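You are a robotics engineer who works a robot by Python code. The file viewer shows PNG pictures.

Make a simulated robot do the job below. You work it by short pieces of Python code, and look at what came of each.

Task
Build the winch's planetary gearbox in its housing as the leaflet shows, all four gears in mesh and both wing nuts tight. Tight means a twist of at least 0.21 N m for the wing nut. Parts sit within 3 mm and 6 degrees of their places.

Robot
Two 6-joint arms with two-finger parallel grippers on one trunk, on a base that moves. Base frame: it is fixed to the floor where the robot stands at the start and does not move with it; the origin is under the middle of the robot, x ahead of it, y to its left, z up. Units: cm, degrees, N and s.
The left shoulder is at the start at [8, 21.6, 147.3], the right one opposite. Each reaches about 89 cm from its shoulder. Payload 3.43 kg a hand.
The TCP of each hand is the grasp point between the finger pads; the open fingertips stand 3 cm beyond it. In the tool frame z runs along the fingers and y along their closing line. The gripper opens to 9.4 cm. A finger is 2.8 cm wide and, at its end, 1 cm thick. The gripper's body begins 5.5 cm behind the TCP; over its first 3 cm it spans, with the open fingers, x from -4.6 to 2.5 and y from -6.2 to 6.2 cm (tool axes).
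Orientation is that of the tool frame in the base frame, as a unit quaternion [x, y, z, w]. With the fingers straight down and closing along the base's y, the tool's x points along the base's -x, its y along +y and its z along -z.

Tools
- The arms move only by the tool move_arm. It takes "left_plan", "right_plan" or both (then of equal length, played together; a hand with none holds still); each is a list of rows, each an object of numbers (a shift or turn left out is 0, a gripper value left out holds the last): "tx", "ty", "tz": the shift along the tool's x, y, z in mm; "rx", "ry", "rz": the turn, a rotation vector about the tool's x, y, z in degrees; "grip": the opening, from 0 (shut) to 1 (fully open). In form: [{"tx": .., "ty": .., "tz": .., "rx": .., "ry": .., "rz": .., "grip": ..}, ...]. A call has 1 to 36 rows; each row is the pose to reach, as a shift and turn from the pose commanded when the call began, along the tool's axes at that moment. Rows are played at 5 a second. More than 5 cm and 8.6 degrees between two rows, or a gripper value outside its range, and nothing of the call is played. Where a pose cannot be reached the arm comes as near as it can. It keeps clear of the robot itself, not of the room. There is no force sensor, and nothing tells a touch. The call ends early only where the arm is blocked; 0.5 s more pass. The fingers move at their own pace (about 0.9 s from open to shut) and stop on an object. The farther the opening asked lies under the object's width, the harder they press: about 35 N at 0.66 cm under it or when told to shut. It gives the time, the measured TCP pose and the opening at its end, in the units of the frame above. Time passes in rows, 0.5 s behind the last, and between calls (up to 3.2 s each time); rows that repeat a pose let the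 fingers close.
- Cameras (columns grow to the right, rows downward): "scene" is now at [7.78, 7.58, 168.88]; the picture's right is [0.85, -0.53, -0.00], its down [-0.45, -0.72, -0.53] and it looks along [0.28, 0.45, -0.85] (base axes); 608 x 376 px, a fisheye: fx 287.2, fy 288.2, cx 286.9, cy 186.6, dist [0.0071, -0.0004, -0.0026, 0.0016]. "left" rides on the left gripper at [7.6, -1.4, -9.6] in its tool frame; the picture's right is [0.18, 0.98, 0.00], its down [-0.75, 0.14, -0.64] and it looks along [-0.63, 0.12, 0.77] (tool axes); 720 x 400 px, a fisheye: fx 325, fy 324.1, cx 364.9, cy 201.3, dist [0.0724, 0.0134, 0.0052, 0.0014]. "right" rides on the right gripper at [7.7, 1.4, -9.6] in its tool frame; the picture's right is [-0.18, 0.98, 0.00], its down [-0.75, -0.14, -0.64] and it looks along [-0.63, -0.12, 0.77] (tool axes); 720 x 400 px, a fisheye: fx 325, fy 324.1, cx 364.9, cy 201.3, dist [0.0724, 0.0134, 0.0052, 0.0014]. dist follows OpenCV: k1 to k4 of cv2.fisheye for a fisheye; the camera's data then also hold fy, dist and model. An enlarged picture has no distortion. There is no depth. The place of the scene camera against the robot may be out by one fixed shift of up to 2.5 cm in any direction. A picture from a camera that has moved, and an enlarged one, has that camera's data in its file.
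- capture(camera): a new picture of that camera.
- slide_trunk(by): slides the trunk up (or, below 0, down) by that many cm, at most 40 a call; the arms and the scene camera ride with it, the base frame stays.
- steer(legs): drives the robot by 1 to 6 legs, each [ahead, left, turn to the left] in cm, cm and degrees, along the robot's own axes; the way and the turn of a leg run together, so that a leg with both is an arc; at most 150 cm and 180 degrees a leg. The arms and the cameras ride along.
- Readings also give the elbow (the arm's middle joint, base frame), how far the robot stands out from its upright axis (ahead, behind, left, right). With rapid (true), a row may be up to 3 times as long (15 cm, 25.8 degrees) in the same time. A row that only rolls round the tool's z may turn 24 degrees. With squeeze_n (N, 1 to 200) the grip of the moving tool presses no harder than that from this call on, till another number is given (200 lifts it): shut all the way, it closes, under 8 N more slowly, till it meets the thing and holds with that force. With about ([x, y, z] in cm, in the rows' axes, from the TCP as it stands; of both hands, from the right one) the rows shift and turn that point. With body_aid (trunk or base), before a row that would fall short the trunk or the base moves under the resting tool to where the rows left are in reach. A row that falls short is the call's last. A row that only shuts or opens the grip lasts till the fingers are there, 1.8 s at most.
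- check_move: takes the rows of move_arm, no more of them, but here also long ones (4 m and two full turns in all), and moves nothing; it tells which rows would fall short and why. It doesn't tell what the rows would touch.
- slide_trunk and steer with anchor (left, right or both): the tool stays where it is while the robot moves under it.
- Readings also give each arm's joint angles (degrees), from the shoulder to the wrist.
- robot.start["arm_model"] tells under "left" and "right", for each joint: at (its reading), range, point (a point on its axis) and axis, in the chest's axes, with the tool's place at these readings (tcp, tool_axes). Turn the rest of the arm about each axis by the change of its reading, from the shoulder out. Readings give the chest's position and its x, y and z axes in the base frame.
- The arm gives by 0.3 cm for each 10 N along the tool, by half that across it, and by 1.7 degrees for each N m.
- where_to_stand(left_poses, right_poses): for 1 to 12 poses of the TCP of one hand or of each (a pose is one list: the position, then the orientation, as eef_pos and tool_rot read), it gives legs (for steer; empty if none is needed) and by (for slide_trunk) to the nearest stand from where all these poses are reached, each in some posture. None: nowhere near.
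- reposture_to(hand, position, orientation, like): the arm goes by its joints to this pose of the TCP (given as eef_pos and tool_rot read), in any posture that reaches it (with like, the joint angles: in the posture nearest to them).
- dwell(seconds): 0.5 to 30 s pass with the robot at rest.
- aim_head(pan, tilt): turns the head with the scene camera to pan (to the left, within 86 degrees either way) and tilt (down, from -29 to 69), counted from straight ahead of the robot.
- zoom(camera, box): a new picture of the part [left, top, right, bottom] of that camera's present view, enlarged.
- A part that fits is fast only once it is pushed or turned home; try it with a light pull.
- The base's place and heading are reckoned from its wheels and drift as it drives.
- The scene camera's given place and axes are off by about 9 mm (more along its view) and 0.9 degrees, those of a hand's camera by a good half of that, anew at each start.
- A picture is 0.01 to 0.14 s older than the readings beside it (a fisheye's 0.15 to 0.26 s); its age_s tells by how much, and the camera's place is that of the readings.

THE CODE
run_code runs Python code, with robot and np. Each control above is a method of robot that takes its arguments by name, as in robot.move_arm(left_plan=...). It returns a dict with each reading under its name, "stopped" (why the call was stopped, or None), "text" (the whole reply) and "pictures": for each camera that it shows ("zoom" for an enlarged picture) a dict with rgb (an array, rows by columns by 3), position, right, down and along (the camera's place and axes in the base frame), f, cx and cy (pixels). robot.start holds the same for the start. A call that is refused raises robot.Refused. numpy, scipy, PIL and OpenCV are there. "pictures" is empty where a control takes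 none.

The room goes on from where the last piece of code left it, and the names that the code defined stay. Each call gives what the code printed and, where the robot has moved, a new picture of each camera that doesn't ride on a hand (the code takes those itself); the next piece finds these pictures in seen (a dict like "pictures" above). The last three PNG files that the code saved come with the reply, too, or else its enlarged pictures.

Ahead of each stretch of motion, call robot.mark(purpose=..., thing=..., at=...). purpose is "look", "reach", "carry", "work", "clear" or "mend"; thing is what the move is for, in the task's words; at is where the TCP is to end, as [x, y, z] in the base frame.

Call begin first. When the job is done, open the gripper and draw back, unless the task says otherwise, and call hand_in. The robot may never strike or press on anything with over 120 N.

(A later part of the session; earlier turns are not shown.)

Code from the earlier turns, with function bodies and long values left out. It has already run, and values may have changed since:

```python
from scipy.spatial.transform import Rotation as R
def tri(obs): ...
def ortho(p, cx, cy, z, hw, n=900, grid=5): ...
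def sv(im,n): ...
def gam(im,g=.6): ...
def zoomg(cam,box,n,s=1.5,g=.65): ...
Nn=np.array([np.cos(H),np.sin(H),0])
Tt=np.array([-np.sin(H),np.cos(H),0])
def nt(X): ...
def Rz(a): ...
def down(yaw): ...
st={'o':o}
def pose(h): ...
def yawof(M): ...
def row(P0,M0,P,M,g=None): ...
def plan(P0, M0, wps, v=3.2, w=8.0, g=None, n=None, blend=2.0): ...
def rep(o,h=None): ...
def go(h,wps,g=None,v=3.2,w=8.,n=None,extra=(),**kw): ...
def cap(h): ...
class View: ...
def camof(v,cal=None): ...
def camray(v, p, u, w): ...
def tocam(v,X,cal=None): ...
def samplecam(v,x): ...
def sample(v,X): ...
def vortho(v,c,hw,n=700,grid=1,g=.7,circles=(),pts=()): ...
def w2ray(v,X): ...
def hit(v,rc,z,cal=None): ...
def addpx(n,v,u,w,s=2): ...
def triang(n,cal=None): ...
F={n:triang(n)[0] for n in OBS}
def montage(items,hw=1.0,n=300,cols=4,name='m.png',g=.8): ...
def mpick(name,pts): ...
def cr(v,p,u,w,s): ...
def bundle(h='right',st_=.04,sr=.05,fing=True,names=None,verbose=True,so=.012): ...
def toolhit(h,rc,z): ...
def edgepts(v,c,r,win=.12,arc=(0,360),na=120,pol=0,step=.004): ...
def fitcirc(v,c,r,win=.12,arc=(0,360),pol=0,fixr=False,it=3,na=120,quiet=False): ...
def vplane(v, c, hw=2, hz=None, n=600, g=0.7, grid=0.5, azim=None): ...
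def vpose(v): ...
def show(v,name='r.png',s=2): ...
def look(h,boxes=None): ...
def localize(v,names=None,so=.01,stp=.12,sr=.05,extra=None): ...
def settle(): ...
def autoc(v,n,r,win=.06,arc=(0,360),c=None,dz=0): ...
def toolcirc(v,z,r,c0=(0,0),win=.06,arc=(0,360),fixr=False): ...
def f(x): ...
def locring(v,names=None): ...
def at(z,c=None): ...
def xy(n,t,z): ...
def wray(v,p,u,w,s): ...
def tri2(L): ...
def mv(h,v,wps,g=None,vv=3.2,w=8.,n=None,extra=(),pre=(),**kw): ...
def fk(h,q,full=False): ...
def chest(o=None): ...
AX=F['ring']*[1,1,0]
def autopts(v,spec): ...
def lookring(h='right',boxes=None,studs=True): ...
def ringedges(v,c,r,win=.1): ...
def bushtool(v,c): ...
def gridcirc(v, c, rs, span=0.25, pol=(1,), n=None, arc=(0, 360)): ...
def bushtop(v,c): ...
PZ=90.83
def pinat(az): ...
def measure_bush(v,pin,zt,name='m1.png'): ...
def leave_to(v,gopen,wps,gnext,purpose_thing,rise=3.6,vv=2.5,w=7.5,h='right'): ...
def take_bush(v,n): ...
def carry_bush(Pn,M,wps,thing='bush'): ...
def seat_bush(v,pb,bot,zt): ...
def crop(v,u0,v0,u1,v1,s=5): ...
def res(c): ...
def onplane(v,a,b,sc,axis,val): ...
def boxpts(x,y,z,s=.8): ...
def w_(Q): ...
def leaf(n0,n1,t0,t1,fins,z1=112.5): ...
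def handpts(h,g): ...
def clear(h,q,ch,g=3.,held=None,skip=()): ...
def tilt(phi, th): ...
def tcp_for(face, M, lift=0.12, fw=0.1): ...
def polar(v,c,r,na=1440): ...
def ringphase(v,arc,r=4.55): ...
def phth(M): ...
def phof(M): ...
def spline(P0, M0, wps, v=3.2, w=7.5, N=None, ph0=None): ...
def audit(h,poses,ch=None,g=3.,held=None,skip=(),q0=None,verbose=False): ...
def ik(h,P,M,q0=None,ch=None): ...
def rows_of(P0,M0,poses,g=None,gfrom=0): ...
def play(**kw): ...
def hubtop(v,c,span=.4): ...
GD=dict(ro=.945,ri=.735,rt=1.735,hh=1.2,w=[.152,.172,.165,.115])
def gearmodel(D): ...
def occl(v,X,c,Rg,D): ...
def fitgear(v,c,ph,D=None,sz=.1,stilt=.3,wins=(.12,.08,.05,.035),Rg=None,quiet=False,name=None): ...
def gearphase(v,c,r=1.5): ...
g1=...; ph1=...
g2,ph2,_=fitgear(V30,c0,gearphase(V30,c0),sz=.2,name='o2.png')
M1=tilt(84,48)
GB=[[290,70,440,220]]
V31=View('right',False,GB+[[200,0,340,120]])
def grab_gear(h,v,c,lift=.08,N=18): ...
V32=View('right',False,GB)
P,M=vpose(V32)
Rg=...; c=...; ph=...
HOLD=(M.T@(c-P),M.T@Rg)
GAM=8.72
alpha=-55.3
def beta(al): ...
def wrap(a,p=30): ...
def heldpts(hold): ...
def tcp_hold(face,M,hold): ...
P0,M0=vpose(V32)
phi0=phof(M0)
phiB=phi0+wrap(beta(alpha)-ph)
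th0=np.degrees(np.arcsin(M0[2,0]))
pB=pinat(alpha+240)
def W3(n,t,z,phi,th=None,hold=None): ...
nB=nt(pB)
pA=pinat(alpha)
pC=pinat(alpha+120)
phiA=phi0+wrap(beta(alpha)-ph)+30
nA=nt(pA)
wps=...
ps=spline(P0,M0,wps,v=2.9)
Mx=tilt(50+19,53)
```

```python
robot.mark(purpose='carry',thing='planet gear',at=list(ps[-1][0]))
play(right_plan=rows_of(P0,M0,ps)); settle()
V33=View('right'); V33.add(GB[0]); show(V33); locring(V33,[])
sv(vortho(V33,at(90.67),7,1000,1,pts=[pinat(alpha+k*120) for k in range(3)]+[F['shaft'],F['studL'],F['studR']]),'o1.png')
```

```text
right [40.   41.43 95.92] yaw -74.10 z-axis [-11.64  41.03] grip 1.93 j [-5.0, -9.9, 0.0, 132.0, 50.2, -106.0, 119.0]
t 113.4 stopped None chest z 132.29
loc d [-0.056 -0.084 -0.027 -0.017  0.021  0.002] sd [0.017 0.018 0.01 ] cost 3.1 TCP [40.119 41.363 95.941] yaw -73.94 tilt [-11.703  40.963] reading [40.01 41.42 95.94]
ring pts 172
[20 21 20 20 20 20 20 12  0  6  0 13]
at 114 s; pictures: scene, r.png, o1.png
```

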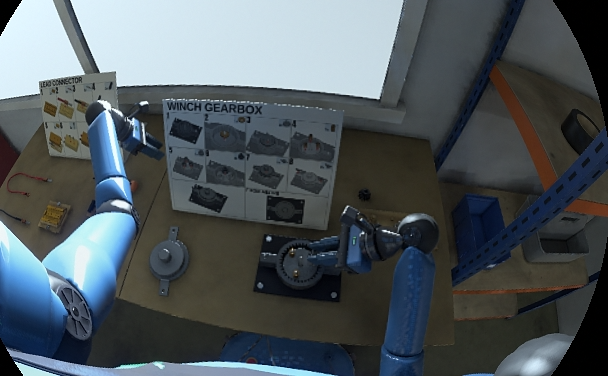

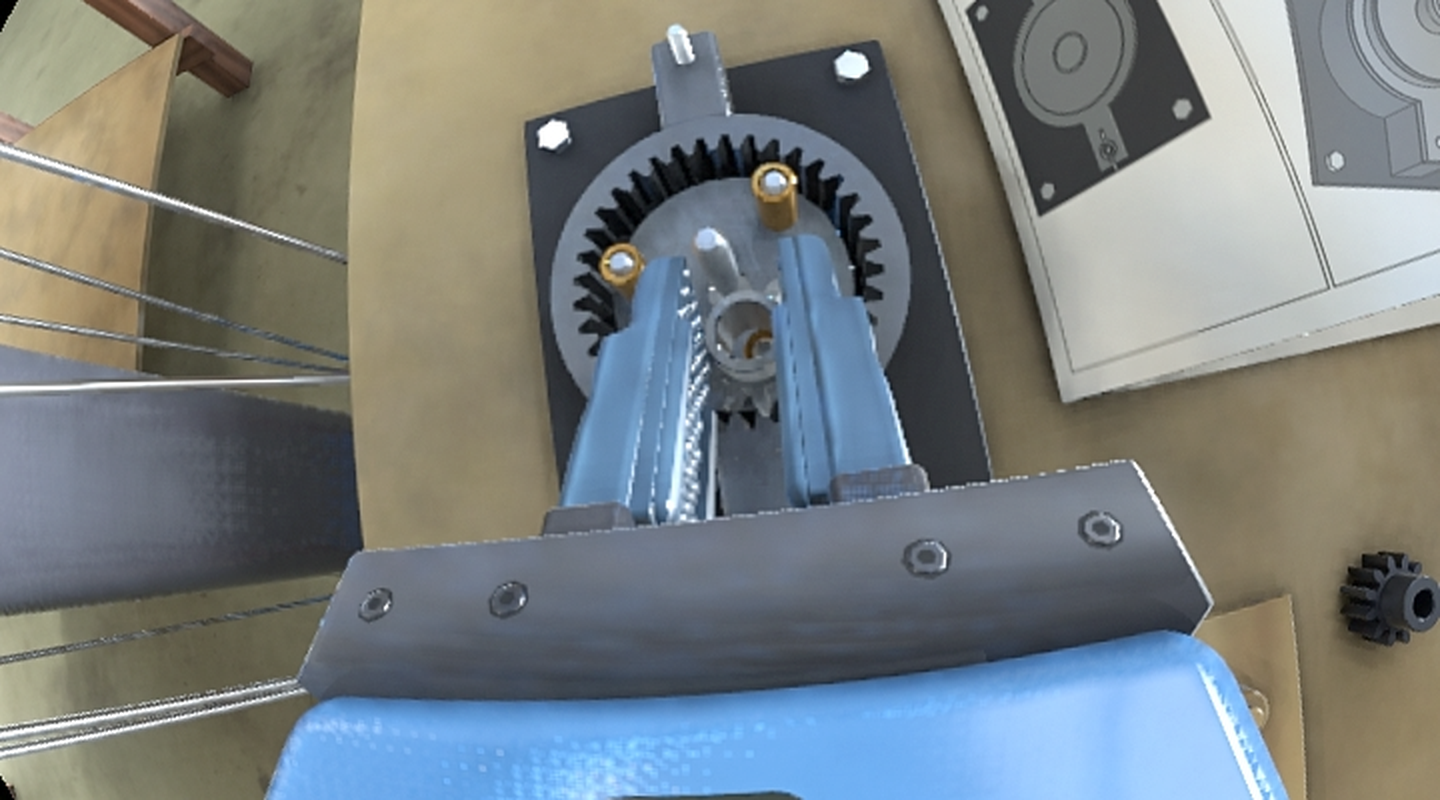

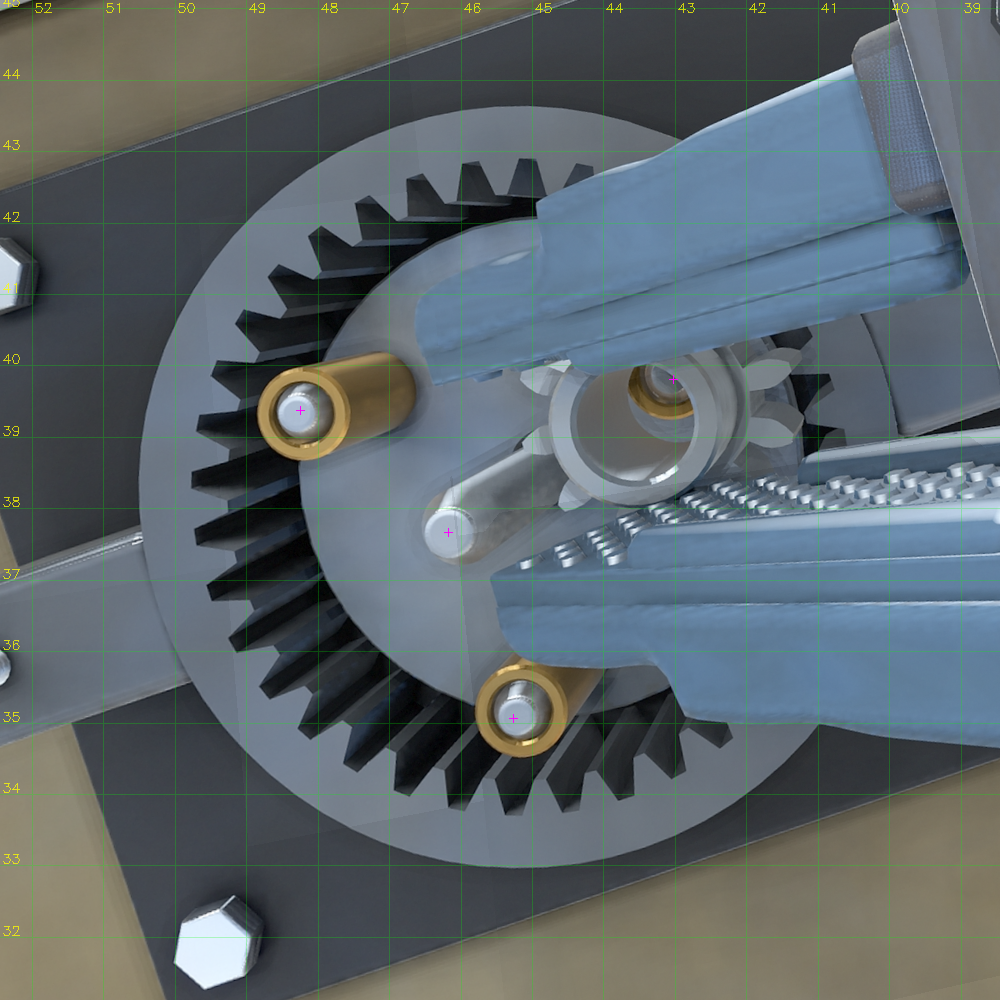

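```python
BT=90.67
def bushin(v,c,arc=(0,360),span=.25):
    return gridcirc(v,at(BT,c),[.47,.6],span=span,pol=(0,0),arc=arc)
def azr(c): d=(c-AX)[:2]; return round(float(np.degrees(np.arctan2(d[1],d[0]))),2),round(float(np.linalg.norm(d)),3)
def pintop(v,c,arc=(0,360)): return gridcirc(v,at(PZ,c),[.245],span=.2,pol=(0,),arc=arc)
bs=[bushin(V33,pinat(alpha+k*120),arc=(0,360) if k else (100,280)) for k in range(3)]
for b,q in bs: print(b,q,azr(b))
P,M=vpose(V33); GD['pol']=0
c,ph,Rg=fitgear(V33,P+M@HOLD[0],None,Rg=M@HOLD[1],sz=.03,stilt=1,wins=(.06,.04,.03),name='o1.png'); print(M.T@(c-P),HOLD[0],'pred phase',np.degrees(np.arctan2(*(M@HOLD[1])[1::-1,0]))%30)
sv(np.hstack([vortho(V33,b,1,400,0,circles=[(b,.47),(b,.6)]) for b,q in bs]),'m1.png')
```

```text
[39.891 43.079 90.67 ] 1.9390143476113133 (-53.35, 2.962)
[39.321 48.227 90.67 ] 1.9994130447326512 (66.65, 3.02)
[35.149 45.169 90.67 ] 1.8992881317145731 (-174.51, 2.989)
gear [39.726 42.809 92.785] phase 16.76 tilt [-0.467 -0.097] n 79 mad 0.0026 bias [ 0.001 -0.001 -0.001 -0.003 -0.003 -0.003 -0.003]
[-1.345  0.016  3.225] [-1.342  0.016  3.216] pred phase 16.73931632849842
at 114 s; pictures: o1.png, m1.png
```

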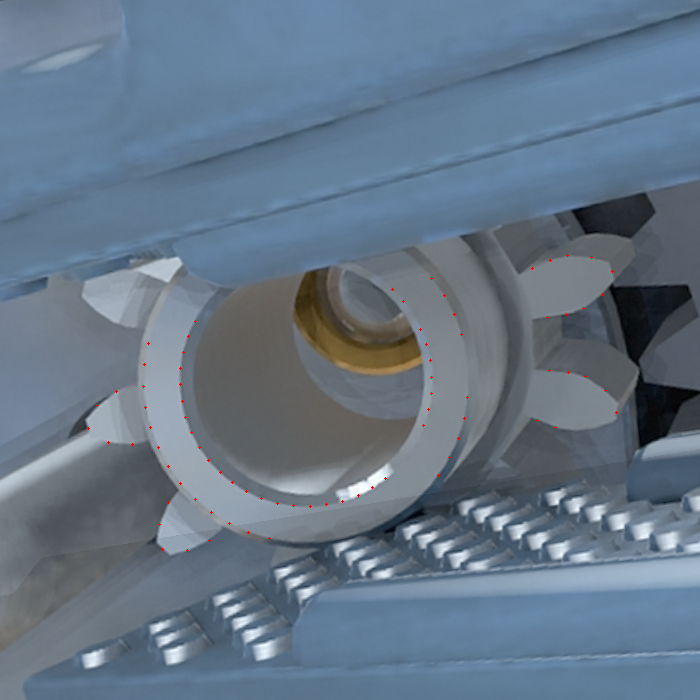

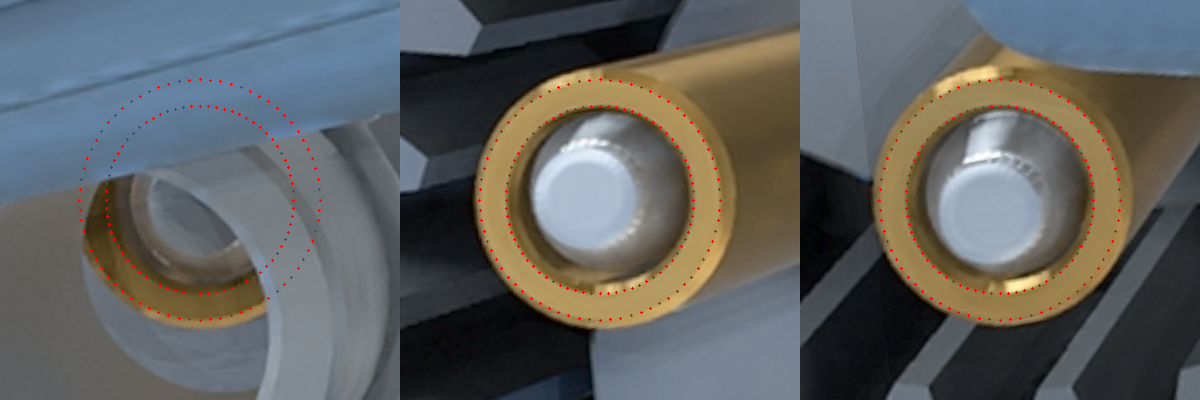

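```python
HOLD=(M.T@(c-P),HOLD[1])
def gearnow(v,hold):
    P,M=vpose(v); Rg=M@hold[1]; return P+M@hold[0],np.degrees(np.arctan2(Rg[1,0],Rg[0,0]))%30,Rg
def gear_to(h,v,hold,xy_,zs,dph,level=True):
    P,M=vpose(v); c,ph,Rg=gearnow(v,hold); ax=np.cross(Rg[:,2],[0,0,1.]) if level else np.zeros(3)
    M2=Rz(dph)@R.from_rotvec(ax).as_matrix()@M
    return play(**{h+'_plan':[row(P,M,tcp_hold(at(z+1.5,xy_),M2,hold),M2) for z in zs]})
RB=[[250,0,390,140],[360,0,500,140],[240,100,380,240],[360,100,500,240],[300,110,430,240]]
def look_gear(h,hold,k0,al,refit=True):
    v=View(h,False,RB); locring(v,[])
    bs=[bushin(v,pinat(al+k*120),span=.15) for k in range(3) if k!=k0]; print('other bushes',[(azr(b),round(q,2)) for b,q in bs])
    c,ph,Rg=gearnow(v,hold); print('held',c,azr(c),'bottom %.2f'%(c[2]-1.5),'phase %.2f'%ph,'beta there %.2f'%beta(azr(c)[0]),'tilt',np.degrees(Rg[:2,2]))
    if refit:
        P,M=vpose(v); c2,ph2,Rg2=fitgear(v,c,None,Rg=Rg,sz=.03,stilt=1,wins=(.06,.04,.03),quiet=True); print(' refit shift',c2-c,'dphase %.2f'%wrap(ph2-ph),'tilt',np.degrees(Rg2[:2,2]))
    sv(vortho(v,at(89.79,c),2.8,800,0),'o1.png'); return v
tA=bs[0][0]; alpha=-53.6
gear_to('right',V33,HOLD,tA,[91.15,90.9],wrap(beta(alpha)-ph)); settle()
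V34=look_gear('right',HOLD,0,alpha); print('err',(tA-gearnow(V34,HOLD)[0])[:2])
```

```text
right [40.47 41.71 95.78] yaw -77.41 z-axis [-9.65 41.7 ] grip 1.93 j [-5.5, -10.9, 0.0, 132.3, 48.9, -103.2, 121.0]
t 114.8 stopped None chest z 132.29
loc d [ 0.058  0.024 -0.028 -0.005  0.008 -0.001] sd [0.017 0.017 0.01 ] cost 2.6 TCP [40.353 41.658 95.661] yaw -77.36 tilt [-9.67 41.57] reading [40.46 41.72 95.78]
ring pts 176
[19 20 20 20 20 20 21 11  0 12  0 13]
other bushes [((66.5, 3.025), 1.93), ((-174.72, 2.984), 1.88)]
held [40.011 43.124 92.507] (-51.01, 3.0) bottom 91.01 phase 13.32 beta there 8.18 tilt [ 0.285 -0.056]
 refit shift [ 0.007 -0.009  0.019] dphase 0.03 tilt [0.138 0.024]
err [-0.12  -0.045]
at 115 s; pictures: scene, o1.png
```

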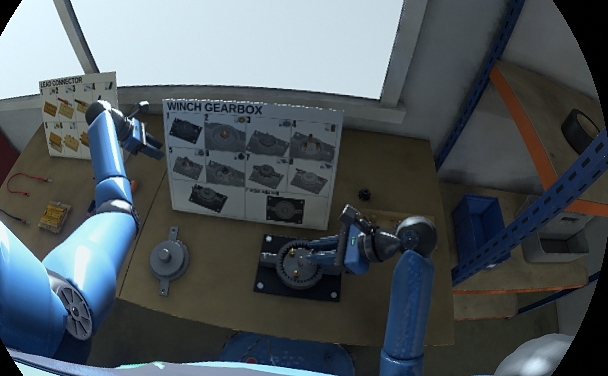

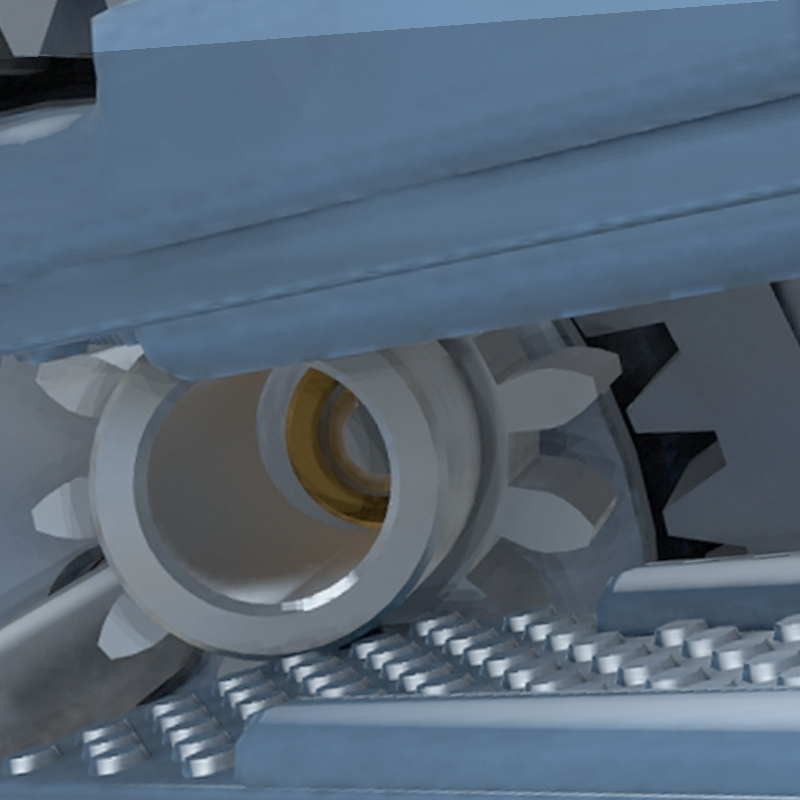

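```python
gear_to('right',V34,HOLD,tA+[-.01,0,0],[90.92,90.75,90.45,90.1],0.2,level=False); settle()
V35=look_gear('right',HOLD,0,alpha)
```

```text
right [40.09 41.59 94.92] yaw -77.41 z-axis [-9.65 41.7 ] grip 1.93 j [-5.5, -11.8, 0.0, 131.4, 48.6, -102.1, 119.7]
t 116.3 stopped None chest z 132.29
loc d [-0.03  -0.077  0.002 -0.008  0.025  0.001] sd [0.016 0.017 0.01 ] cost 3.0 TCP [40.19  41.579 94.851] yaw -77.41 tilt [-9.597 41.61 ] reading [40.09 41.57 94.91]
ring pts 174
[20 20 21 20 20 20 20 13  0  7  0 13]
other bushes [((66.5, 3.025), 1.93), ((-174.73, 2.989), 1.83)]
held [39.853 43.047 91.698] (-54.32, 2.964) bottom 90.20 phase 13.27 beta there 14.80 tilt [ 0.222 -0.105]
 refit shift [ 0.006 -0.007  0.014] dphase 0.04 tilt [ 0.079 -0.042]
at 117 s; pictures: scene, o1.png
```

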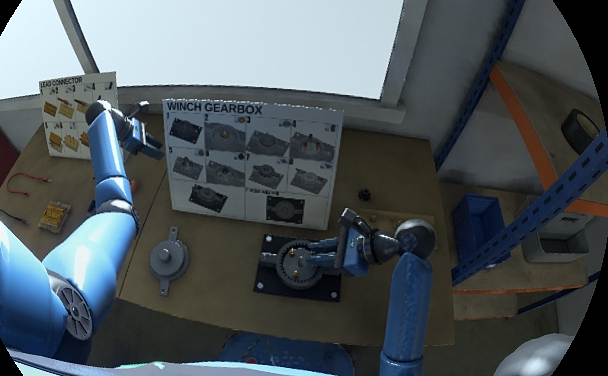

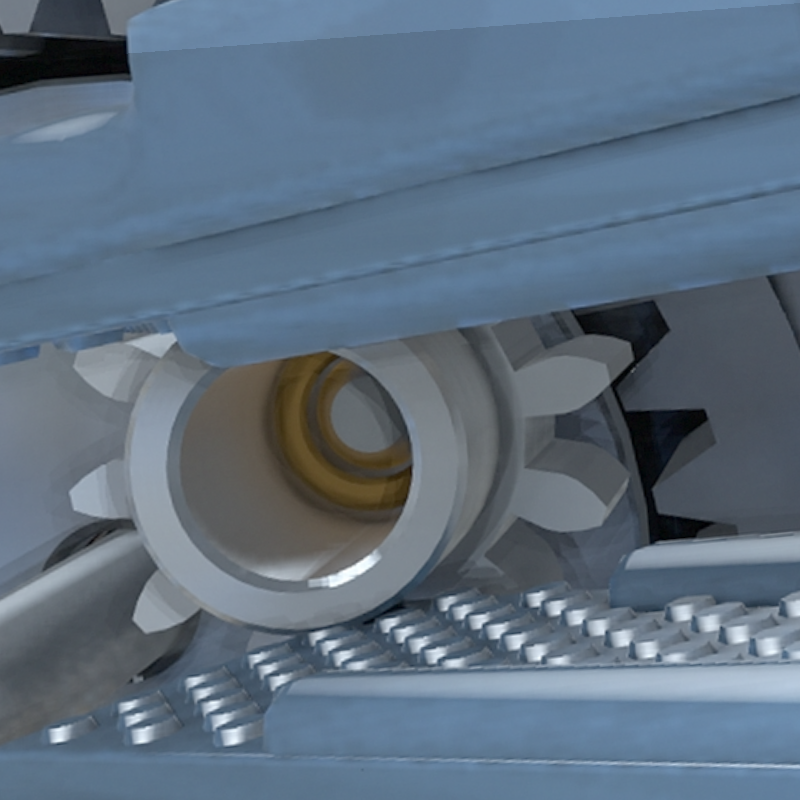

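```python
c,ph,Rg=gearnow(V35,HOLD)
gear_to('right',V35,HOLD,c+[.01,0,0],[90.05,89.75,89.4],1.3,level=False); settle()
V36=look_gear('right',HOLD,0,alpha)
```

```text
right [40.25 41.6  94.11] yaw -75.98 z-axis [-10.67  41.35] grip 1.93 j [-5.2, -11.5, 0.0, 129.7, 49.0, -102.3, 117.5]
t 117.9 stopped None chest z 132.29
loc d [ 0.108 -0.085 -0.038 -0.004 -0.007 -0.001] sd [0.015 0.016 0.009] cost 2.4 TCP [40.3   41.56  94.003] yaw -75.84 tilt [-10.833  41.28 ] reading [40.23 41.61 94.07]
ring pts 176
[19 20 21 20 21 20 21 17  0  6  0 11]
other bushes [((66.5, 3.025), 1.96), ((-174.82, 2.983), 1.84)]
held [39.915 43.015 90.849] (-53.72, 3.028) bottom 89.35 phase 14.85 beta there 13.60 tilt [ 0.374 -0.022]
 refit shift [ 0.007 -0.009  0.017] dphase 0.00 tilt [0.281 0.088]
at 118 s; pictures: scene, o1.png
```

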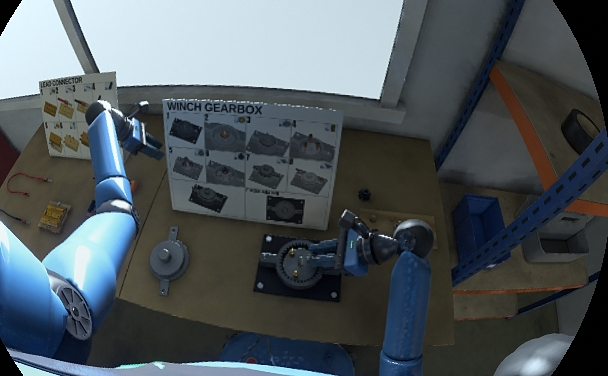

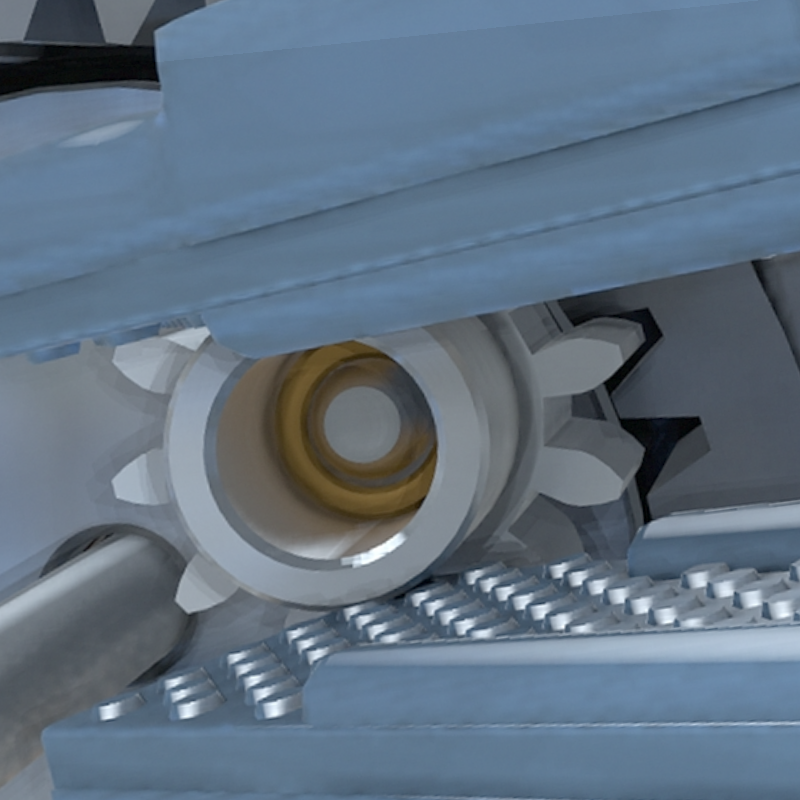

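```python
c,ph,Rg=gearnow(V36,HOLD)
gear_to('right',V36,HOLD,c+[-.015,.015,0],[88.95,88.55,88.24],-0.4,level=False); settle()
V37=look_gear('right',HOLD,0,alpha)
# plan the way to the second planet
P0,M0=vpose(V37); phiA=phof(M0)
alpha=-54.0; PH2=76+19; TH2=53; M2=tilt(PH2,TH2); G2=tcp_for(g2,M2,lift=.2); n2=nt(G2)
print('place phi for p2',PH2+wrap(beta(alpha)-ph2)-19)
wps=[(P0+[0,0,2.2],phiA,th0),(P0+[0,0,3.6]-4*Tt,phiA,th0),(xy(62,15.5,96.3),102,50),(xy(78,15.5,95.5),98,52),(xy(86,22,94),PH2,TH2),(xy(n2[0]+.3,30,93.2),PH2,TH2),(G2+[0,0,2.4]-1.5*Tt+.1*Nn,PH2,TH2)]
ps=spline(P0,M0,wps,v=3.0); audit('right',ps,g=3.2,verbose=True)
```

```text
right [40.19 41.72 92.99] yaw -76.46 z-axis [-10.29  41.47] grip 1.93 j [-5.5, -12.5, 0.0, 128.4, 48.4, -100.3, 116.3]
t 119.2 stopped None chest z 132.3
loc d [-0.078 -0.032  0.06  -0.008  0.034  0.002] sd [0.015 0.015 0.009] cost 3.0 TCP [40.218 41.632 92.967] yaw -76.38 tilt [-10.291  41.442] reading [40.18 41.72 92.99]
ring pts 179
[21 20 20 20 20 20 19 20  0  6  0 13]
other bushes [((66.84, 3.028), 2.04), ((-174.65, 2.994), 1.94)]
held [39.859 43.095 89.814] (-53.67, 2.93) bottom 88.31 phase 14.31 beta there 13.50 tilt [ 0.143 -0.119]
 refit shift [ 0.005 -0.006  0.005] dphase 0.01 tilt [0.047 0.018]
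place phi for p2 78.01613070811406
0 [51.581 26.27  94.615] [  -5.  -11.    0.  131.   49. -103.  118.] {'housing': 1.0}
1 [51.435 24.497 96.161] [  -1.  -11.    0.  133.   51. -107.  119.] {'housing': 3.2}
2 [51.864 21.808 96.565] [   5.   -9.    0.  133.   53. -112.  116.] {'housing': 2.1}
3 [53.628 20.06  96.532] [   8.   -6.    0.  130.   55. -114.  115.] {'housing': 2.1, 'table': 4.0}
4 [56.231 18.271 96.468] [  11.   -2.    0.  125.   56. -115.  113.] {'housing': 3.8}
5 [59.194 16.67  96.386] [  13.    2.    0.  119.   56. -115.  112.] {}
6 [62.039 15.487 96.299] [  14.    6.    0.  114.   56. -114.  110.] {}
7 [64.861 14.78  96.205] [  14.   10.    0.  108.   56. -113.  109.] {}
8 [67.929 14.435 96.092] [  13.   14.    0.  102.   56. -111.  108.] {}
9 [71.064 14.413 95.957] [  12.   19.    0.   96.   55. -108.  107.] {}
10 [74.086 14.673 95.796] [  11.   23.    0.   89.   54. -105.  106.] {}
11 [76.817 15.175 95.606] [  10.   26.    0.   83.   54. -102.  105.] {'sun': 4.0}
12 [79.235 15.966 95.355] [  9.  29.   0.  77.  53. -99. 104.] {}
13 [81.896 17.433 94.938] [  7.  33.   0.  70.  53. -94. 103.] {}
14 [84.338 19.453 94.451] [  5.  37.   0.  63.  52. -89. 102.] {}
15 [85.934 21.82  94.025] [  2.  39.   0.  57.  52. -85. 102.] {}
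16 [86.526 24.509 93.704] [ -0.  40.   0.  54.  52. -82. 102.] {}
17 [86.693 27.486 93.419] [ -3.  41.   0.  53.  51. -79. 103.] {}
18 [86.743 30.438 93.163] [ -6.  42.   0.  51.  51. -76. 104.] {}
19 [86.639 32.9   92.97 ] [ -9.  42.   0.  50.  50. -74. 105.] {'leaf': 3.1}
20 [86.536 34.062 92.887] [-10.  42.   0.  50.  50. -73. 106.] {'leaf': 2.5}
right 21 rows; near: {'leaf': (2.5, 20), 'sill': (4.7, 18), 'sun': (4.0, 11), 'board': (4.5, 9), 'housing': (1.0, 0), 'table': (4.0, 3)} bad [] max dq [6. 5. 0. 7. 2. 5. 2.] end [-10.  42.   0.  50.  50. -73. 106.]
at 120 s; pictures: scene, o1.png
```

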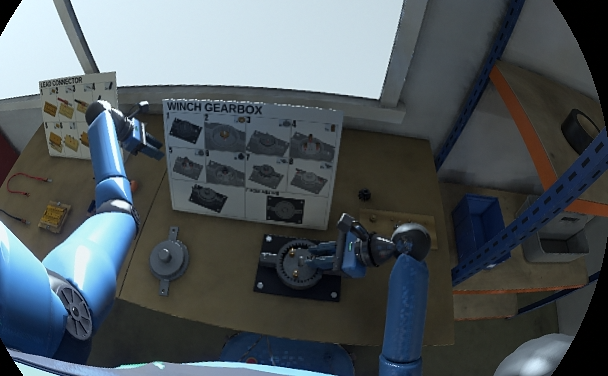

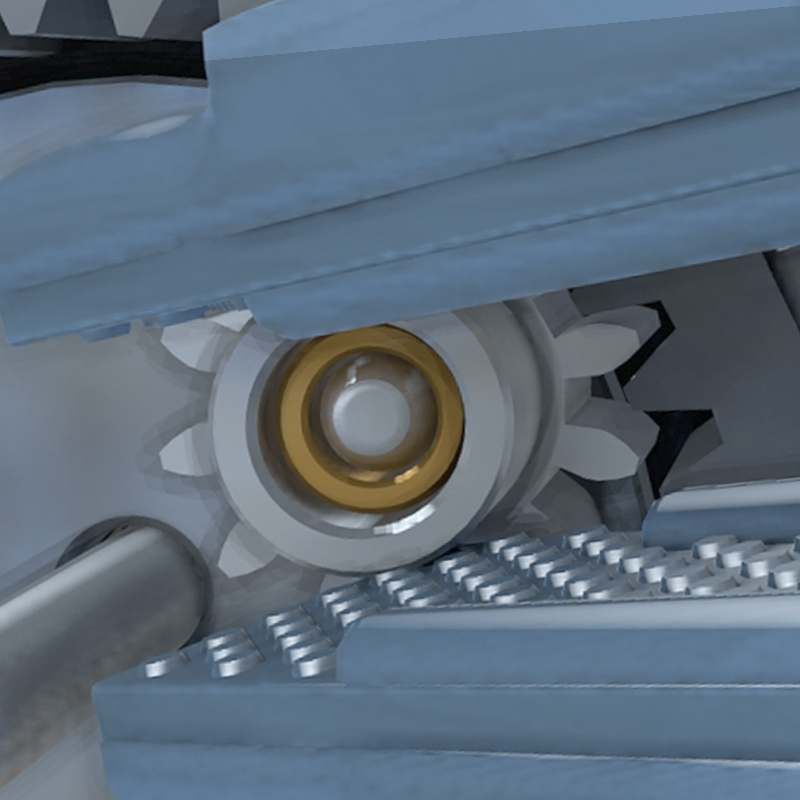

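```python
wps=[(P0+[0,0,2.2],phiA,th0),(P0+[0,0,3.3]-4*Tt,phiA-3,th0),(xy(62,15.5,95.6),96,50),(xy(78,15.5,95.2),96,52),(xy(86,22,94),PH2,TH2),(xy(n2[0]+.3,30,93.2),PH2,TH2),(G2+[0,0,2.4]-1.5*Tt+.1*Nn,PH2,TH2)]
ps=spline(P0,M0,wps,v=3.0); audit('right',ps,g=3.2)
robot.mark(purpose='clear',thing='planet gear',at=list(P0+[0,0,3]))
robot.move_arm(right_plan=[dict(grip=2.6/9.4)])
robot.mark(purpose='reach',thing='planet gear',at=list(G2))
play(right_plan=rows_of(P0,M0,ps,3.2/9.4,2)); settle()
V38=View('right',False,GB); show(V38); GD['pol']=1
g2,ph2,_=fitgear(V38,g2,ph2,sz=.2,wins=(.25,.15,.08,.05,.035),name='o1.png')
zs=zoomg('scene',[270,235,335,290],'z1.png',1.3,.7)
```

```text
right 21 rows; near: {'leaf': (2.5, 20), 'sill': (4.7, 18), 'sun': (3.7, 11), 'board': (4.0, 9), 'housing': (1.0, 0), 'table': (4.0, 4)} bad [] max dq [6. 4. 0. 8. 2. 5. 2.] end [-10.  42.   0.  50.  50. -73. 106.]
right [70.68 60.46 92.98] yaw -85.00 z-axis [-4.01 45.55] grip 3.25 j [-9.9, 42.2, 0.0, 49.7, 50.1, -73.1, 106.0]
t 125.1 stopped None chest z 132.29
gear [70.03  63.443 87.445] phase 12.20 tilt [-0.082 -0.075] n 182 mad 0.0020 bias [ 0.001 -0.002 -0.002 -0.002 -0.002 -0.002 -0.002]
at 126 s; pictures: scene, r.png, o1.png, z1.png
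```

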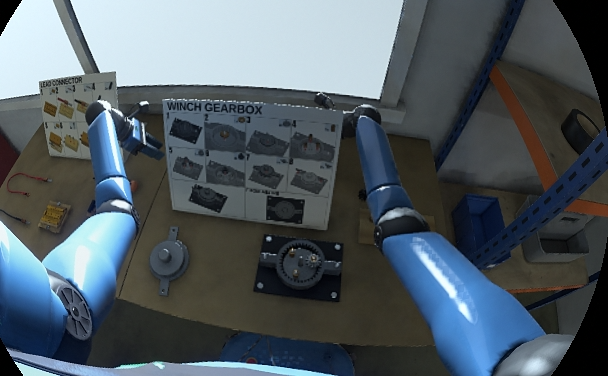

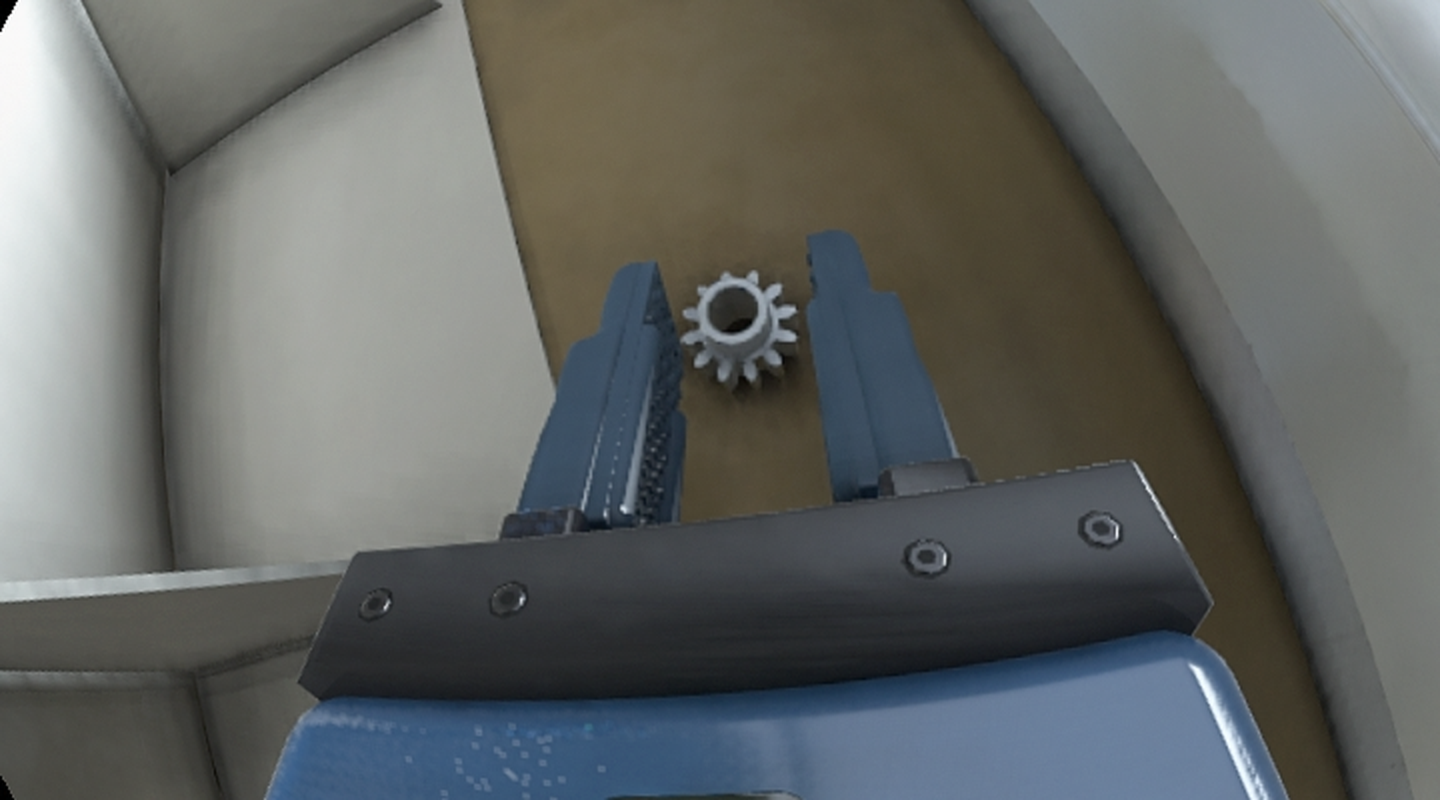

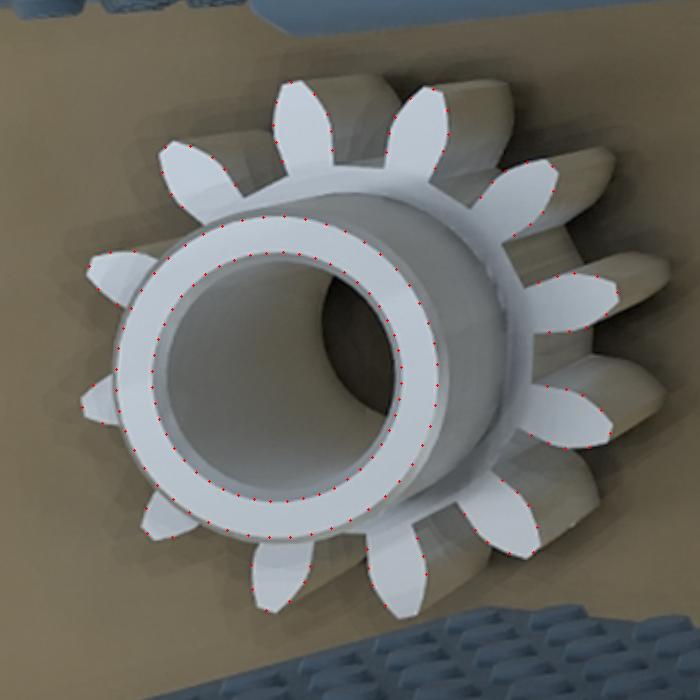

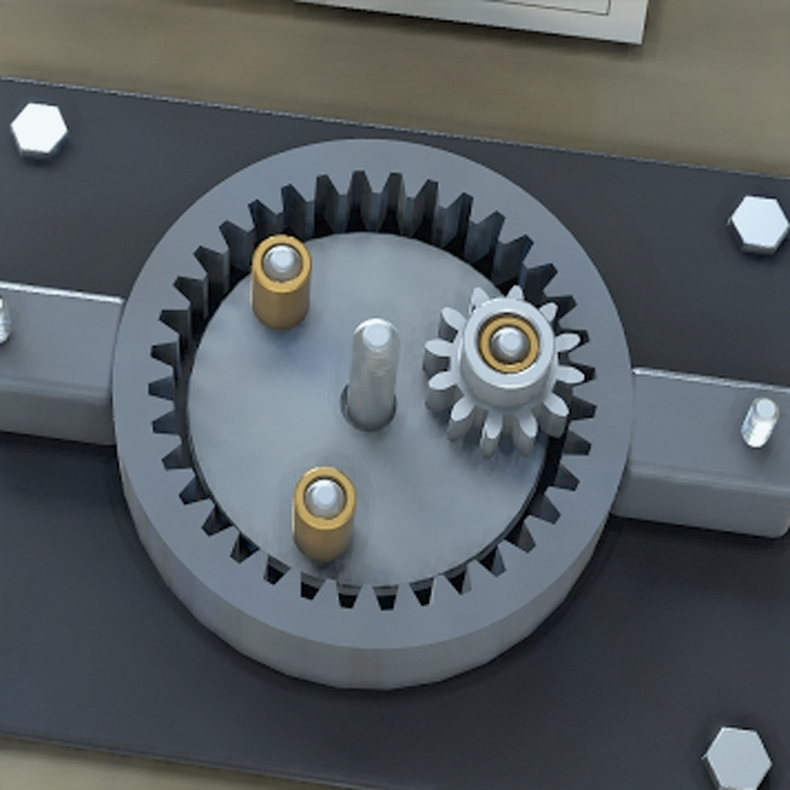

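```python
P0,M0=vpose(V38); G2=tcp_for(g2,M2,lift=.2)
ps=spline(P0,M0,[(G2+[0,0,1.0]-.3*Tt,PH2,TH2),(G2,PH2,TH2)],v=.9); audit('right',ps)
play(right_plan=rows_of(P0,M0,ps)); settle()
V39=View('right',False,GB)
P,M=vpose(V39); c,ph,Rg=fitgear(V39,g2,ph2,sz=.2,wins=(.25,.15,.08,.05,.035),name='o1.png'); print('face in tool',M.T@(c-P),'corner above face',(P+M@[-1.4,0,3.08]-c))
assert np.median(abs(st['e']))<.03 and np.linalg.norm(P+M@[-1.4,0,3.08]-c)<.5
T,M=grab_gear('right',V39,c)
q0=M.T@(c-T)
V40=View('right',False,GB); P,M=vpose(V40)
c,ph,Rg=fitgear(V40,P+M@q0,ph,sz=.2,stilt=3,wins=(.2,.12,.08,.05,.035),name='o2.png'); print('face in tool',M.T@(c-P),'corner',(P+M@[-1.4,0,3.08]-c))
HOLD=(M.T@(c-P),M.T@Rg)
```

```text
right 5 rows; near: {'leaf': (1.8, 4), 'sill': (4.9, 0), 'table': (1.7, 4)} bad [] max dq [1. 0. 0. 2. 0. 1. 1.] end [-11.  43.   0.  43.  51. -69. 102.]
right [70.08 61.94 90.55] yaw -84.96 z-axis [-4.08 45.5 ] grip 3.25 j [-11.4, 43.4, 0.0, 43.3, 51.3, -68.7, 102.7]
t 126.9 stopped None chest z 132.29
gear [69.868 63.469 87.433] phase 12.26 tilt [-0.005 -0.158] n 169 mad 0.0019 bias [ 0.001 -0.002 -0.002 -0.002 -0.002 -0.002 -0.001]
face in tool [-1.481  0.037  3.229] corner above face [-0.031 -0.073  0.155]
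right [70.11 62.   90.6 ] yaw -85.00 z-axis [-4.13 45.79] grip 1.9 j [-11.3, 43.8, 0.0, 42.2, 51.9, -68.3, 102.0]
t 128.7 stopped None chest z 132.29
right [70.14 61.74 91.81] yaw -85.11 z-axis [-4.02 45.73] grip 1.9 j [-11.2, 42.9, 0.0, 46.2, 50.9, -70.4, 104.6]
t 129.6 stopped None chest z 132.29
gear [70.059 63.448 88.7  ] phase 11.90 tilt [ 0.012 -0.225] n 79 mad 0.0015 bias [ 0.001  0.001 -0.001 -0.002 -0.005 -0.001  0.   ]
face in tool [-1.442  0.012  3.154] corner [-0.009 -0.035  0.078]
at 130 s; pictures: scene, o1.png, o2.png
```

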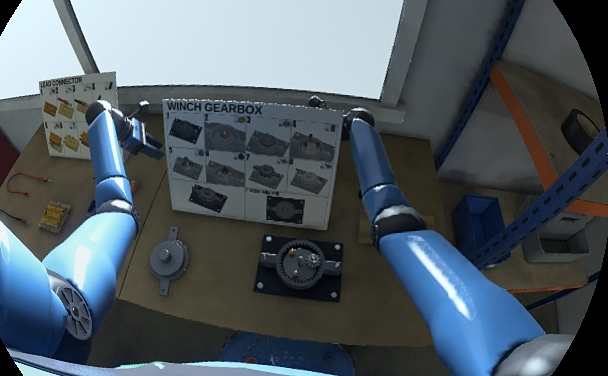

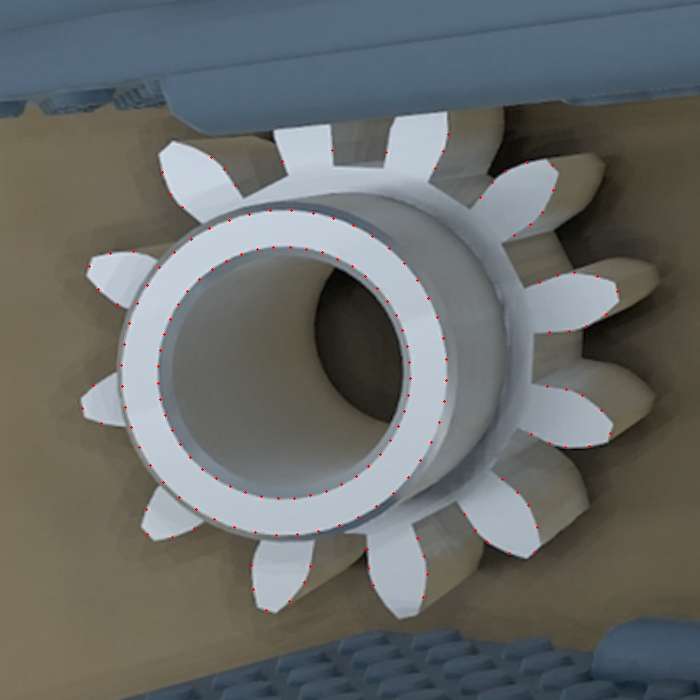

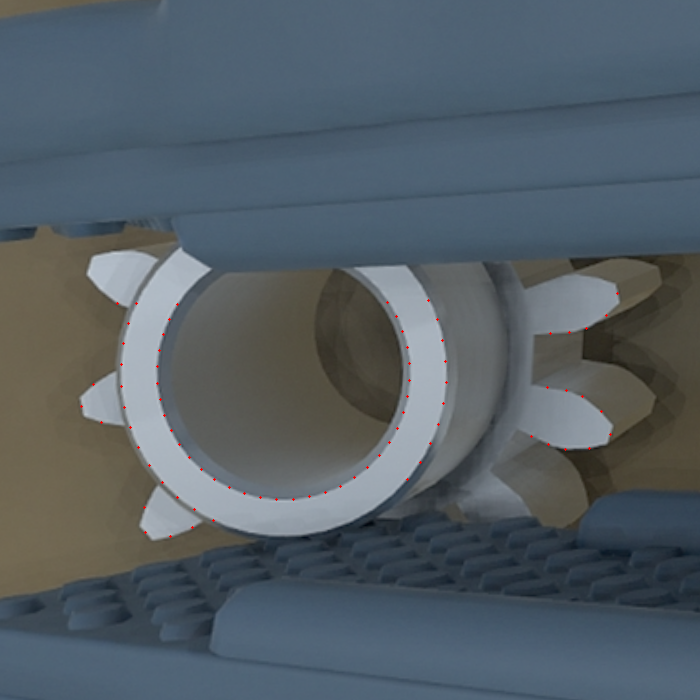

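```python
P0,M0=vpose(V40); phi0=phof(M0); th0=np.degrees(np.arcsin(M0[2,0])); alpha=-53.6
phiC=phi0+wrap(beta(alpha)-ph)-30; pC=pinat(alpha+120); nC=nt(pC); print(phi0,phiC-19,nC)
wps=[W3(86.9,33,89.8,phi0),W3(86.5,24,91,phi0),W3(79,17.5,92.6,phi0-2),W3(63,17.5,93.6,84),W3(55.5,24,94.3,phiC+6),W3(nC[0]+.8,nC[1]-1.6,94.4,phiC),W3(nC[0],nC[1],92.85,phiC)]
ps=spline(P0,M0,wps,v=2.9); audit('right',ps,g=2,held=heldpts(HOLD),verbose=True)
print(robot.check_move(right_plan=rows_of(P0,M0,ps+[(ps[-1][0]-[0,0,3.2],ps[-1][1])]))['text'])
```

```text
95.13810314507235 47.601661713716 [52.876 32.775 90.83 ]
0 [86.512 34.184 92.163] [-10.  43.   0.  48.  51. -72. 104.] {'leaf': 2.4, 'table': 1.7}
1 [86.491 31.382 92.849] [ -7.  41.   0.  51.  51. -76. 104.] {'table': 2.4}
2 [86.551 28.45  93.288] [ -4.  41.   0.  53.  51. -79. 104.] {'table': 2.8}
3 [86.586 25.482 93.633] [ -1.  41.   0.  54.  52. -81. 102.] {'table': 3.2}
4 [86.202 22.745 93.989] [  1.  40.   0.  56.  52. -84. 102.] {'table': 3.5}
5 [84.88  20.323 94.451] [  4.  37.   0.  61.  52. -88. 103.] {'table': 4.0}
6 [82.616 18.168 94.971] [  6.  33.   0.  70.  53. -92. 105.] {}
7 [80.038 16.542 95.435] [  8.  29.   0.  78.  53. -95. 107.] {}
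8 [77.685 15.66  95.74 ] [ 10.  25.   0.  85.  53. -97. 109.] {'sun': 3.0}
9 [75.044 15.139 95.956] [ 11.  20.   0.  92.  54. -99. 111.] {'sun': 2.8}
10 [72.061 14.867 96.131] [  12.   15.    0.  100.   54. -100.  114.] {'sun': 3.0, 'board': 3.7}
11 [68.928 14.867 96.284] [  13.   10.    0.  107.   54. -101.  116.] {'sun': 3.1, 'board': 3.3}
12 [65.837 15.164 96.434] [  14.    5.    0.  114.   54. -101.  118.] {'board': 3.5}
13 [62.98  15.783 96.598] [  14.   -0.    0.  120.   53. -101.  120.] {'board': 3.6}
14 [60.412 16.9   96.803] [ 12.  -5.   0. 126.  52. -99. 123.] {'board': 3.9, 'table': 4.0}
15 [57.978 18.724 97.043] [  9. -11.   0. 132.  49. -94. 127.] {}
16 [55.862 20.898 97.249] [  4. -16.   0. 137.  44. -88. 131.] {'housing': 3.1}
17 [54.272 23.07  97.358] [ -3. -21.   0. 140.  39. -82. 137.] {'housing': 3.0}
18 [53.44  25.879 97.411] [-14. -22.   0. 142.  30. -75. 147.] {'housing': 2.6}
19 [52.882 28.887 97.443] [-24. -22.   0. 142.  21. -70. 158.] {'housing': 1.0}
20 [52.152 30.825 96.891] [-31. -22.   0. 141.  15. -67. 163.] {'housing': 0.5}
21 [51.749 31.56  95.897] [-33. -23.   0. 139.  13. -65. 165.] {'housing': 0.6}
right 22 rows; near: {'leaf': (2.4, 0), 'sill': (4.8, 3), 'sun': (2.8, 9), 'board': (3.3, 11), 'housing': (0.5, 20), 'table': (1.7, 0)} bad [] max dq [11.  6.  0.  8. 10.  7. 11.] end [-33. -23.   0. 139.  13. -65. 165.]
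every row is in reach
at 130 s; pictures: scene
```

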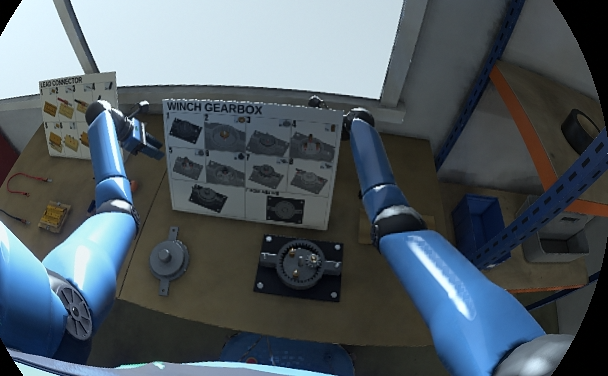

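```python
wps[-2]=W3(nC[0]+.5,nC[1]-.8,94.5,phiC); ps=spline(P0,M0,wps,v=2.9); audit('right',ps,g=2,held=heldpts(HOLD))
robot.mark(purpose='carry',thing='planet gear',at=list(ps[-1][0]))
play(right_plan=rows_of(P0,M0,ps)); settle()
V41=View('right'); V41.add(GB[0]); show(V41); locring(V41,[]); GD['pol']=0
P,M=vpose(V41)
c,ph,Rg=fitgear(V41,P+M@HOLD[0],None,Rg=M@HOLD[1],sz=.03,stilt=1,wins=(.06,.04,.03)); print(M.T@(c-P),HOLD[0])
bs=[bushin(V41,pinat(alpha+k*120),span=.2,arc=(0,360) if k!=1 else (60,240)) for k in range(3)]
for b,q in bs: print(b,q,azr(b))
sv(np.hstack([vortho(V41,b,1,400,0,circles=[(b,.47),(b,.6)]) for b,q in bs]),'m1.png')
sv(vortho(V41,at(90.67),7,1000,1,pts=[pinat(alpha+k*120) for k in range(3)]+[F['shaft'],F['studL'],F['studR']]),'o1.png')
```

```text
right 23 rows; near: {'leaf': (2.4, 0), 'sill': (4.8, 3), 'sun': (2.7, 9), 'board': (3.3, 11), 'housing': (0.5, 21), 'table': (1.7, 0)} bad [] max dq [11.  6.  0.  8.  9.  7. 10.] end [-33. -23.   0. 139.  13. -65. 165.]
right [38.56 46.89 95.83] yaw -113.43 z-axis [18.45 42.17] grip 1.9 j [-34.0, -23.1, 0.0, 138.9, 12.8, -63.8, 165.4]
t 135.0 stopped None chest z 132.29
loc d [ 0.001  0.017 -0.008  0.001 -0.    -0.   ] sd [0.037 0.024 0.105] cost 0.2 TCP [38.535 46.783 95.716] yaw -113.27 tilt [18.26  42.129] reading [38.56 46.89 95.83]
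ring pts 38
[19  0  0  0  0  0  0  0  0  0  0 19]
gear [39.216 48.316 92.659] phase 13.32 tilt [-0.483 -0.196] n 75 mad 0.0021 bias [-0.    -0.    -0.    -0.003 -0.003 -0.    -0.002]
[-1.446  0.008  3.172] [-1.442  0.012  3.154]
[40.054 43.15  90.67 ] 1.6558411360031757 (-50.05, 3.006)
[39.314 48.239 90.67 ] 1.4823673883306718 (66.84, 3.028)
[35.222 45.221 90.67 ] 1.5453221481392367 (-175.38, 2.911)
at 136 s; pictures: scene, r.png, m1.png, o1.png
```

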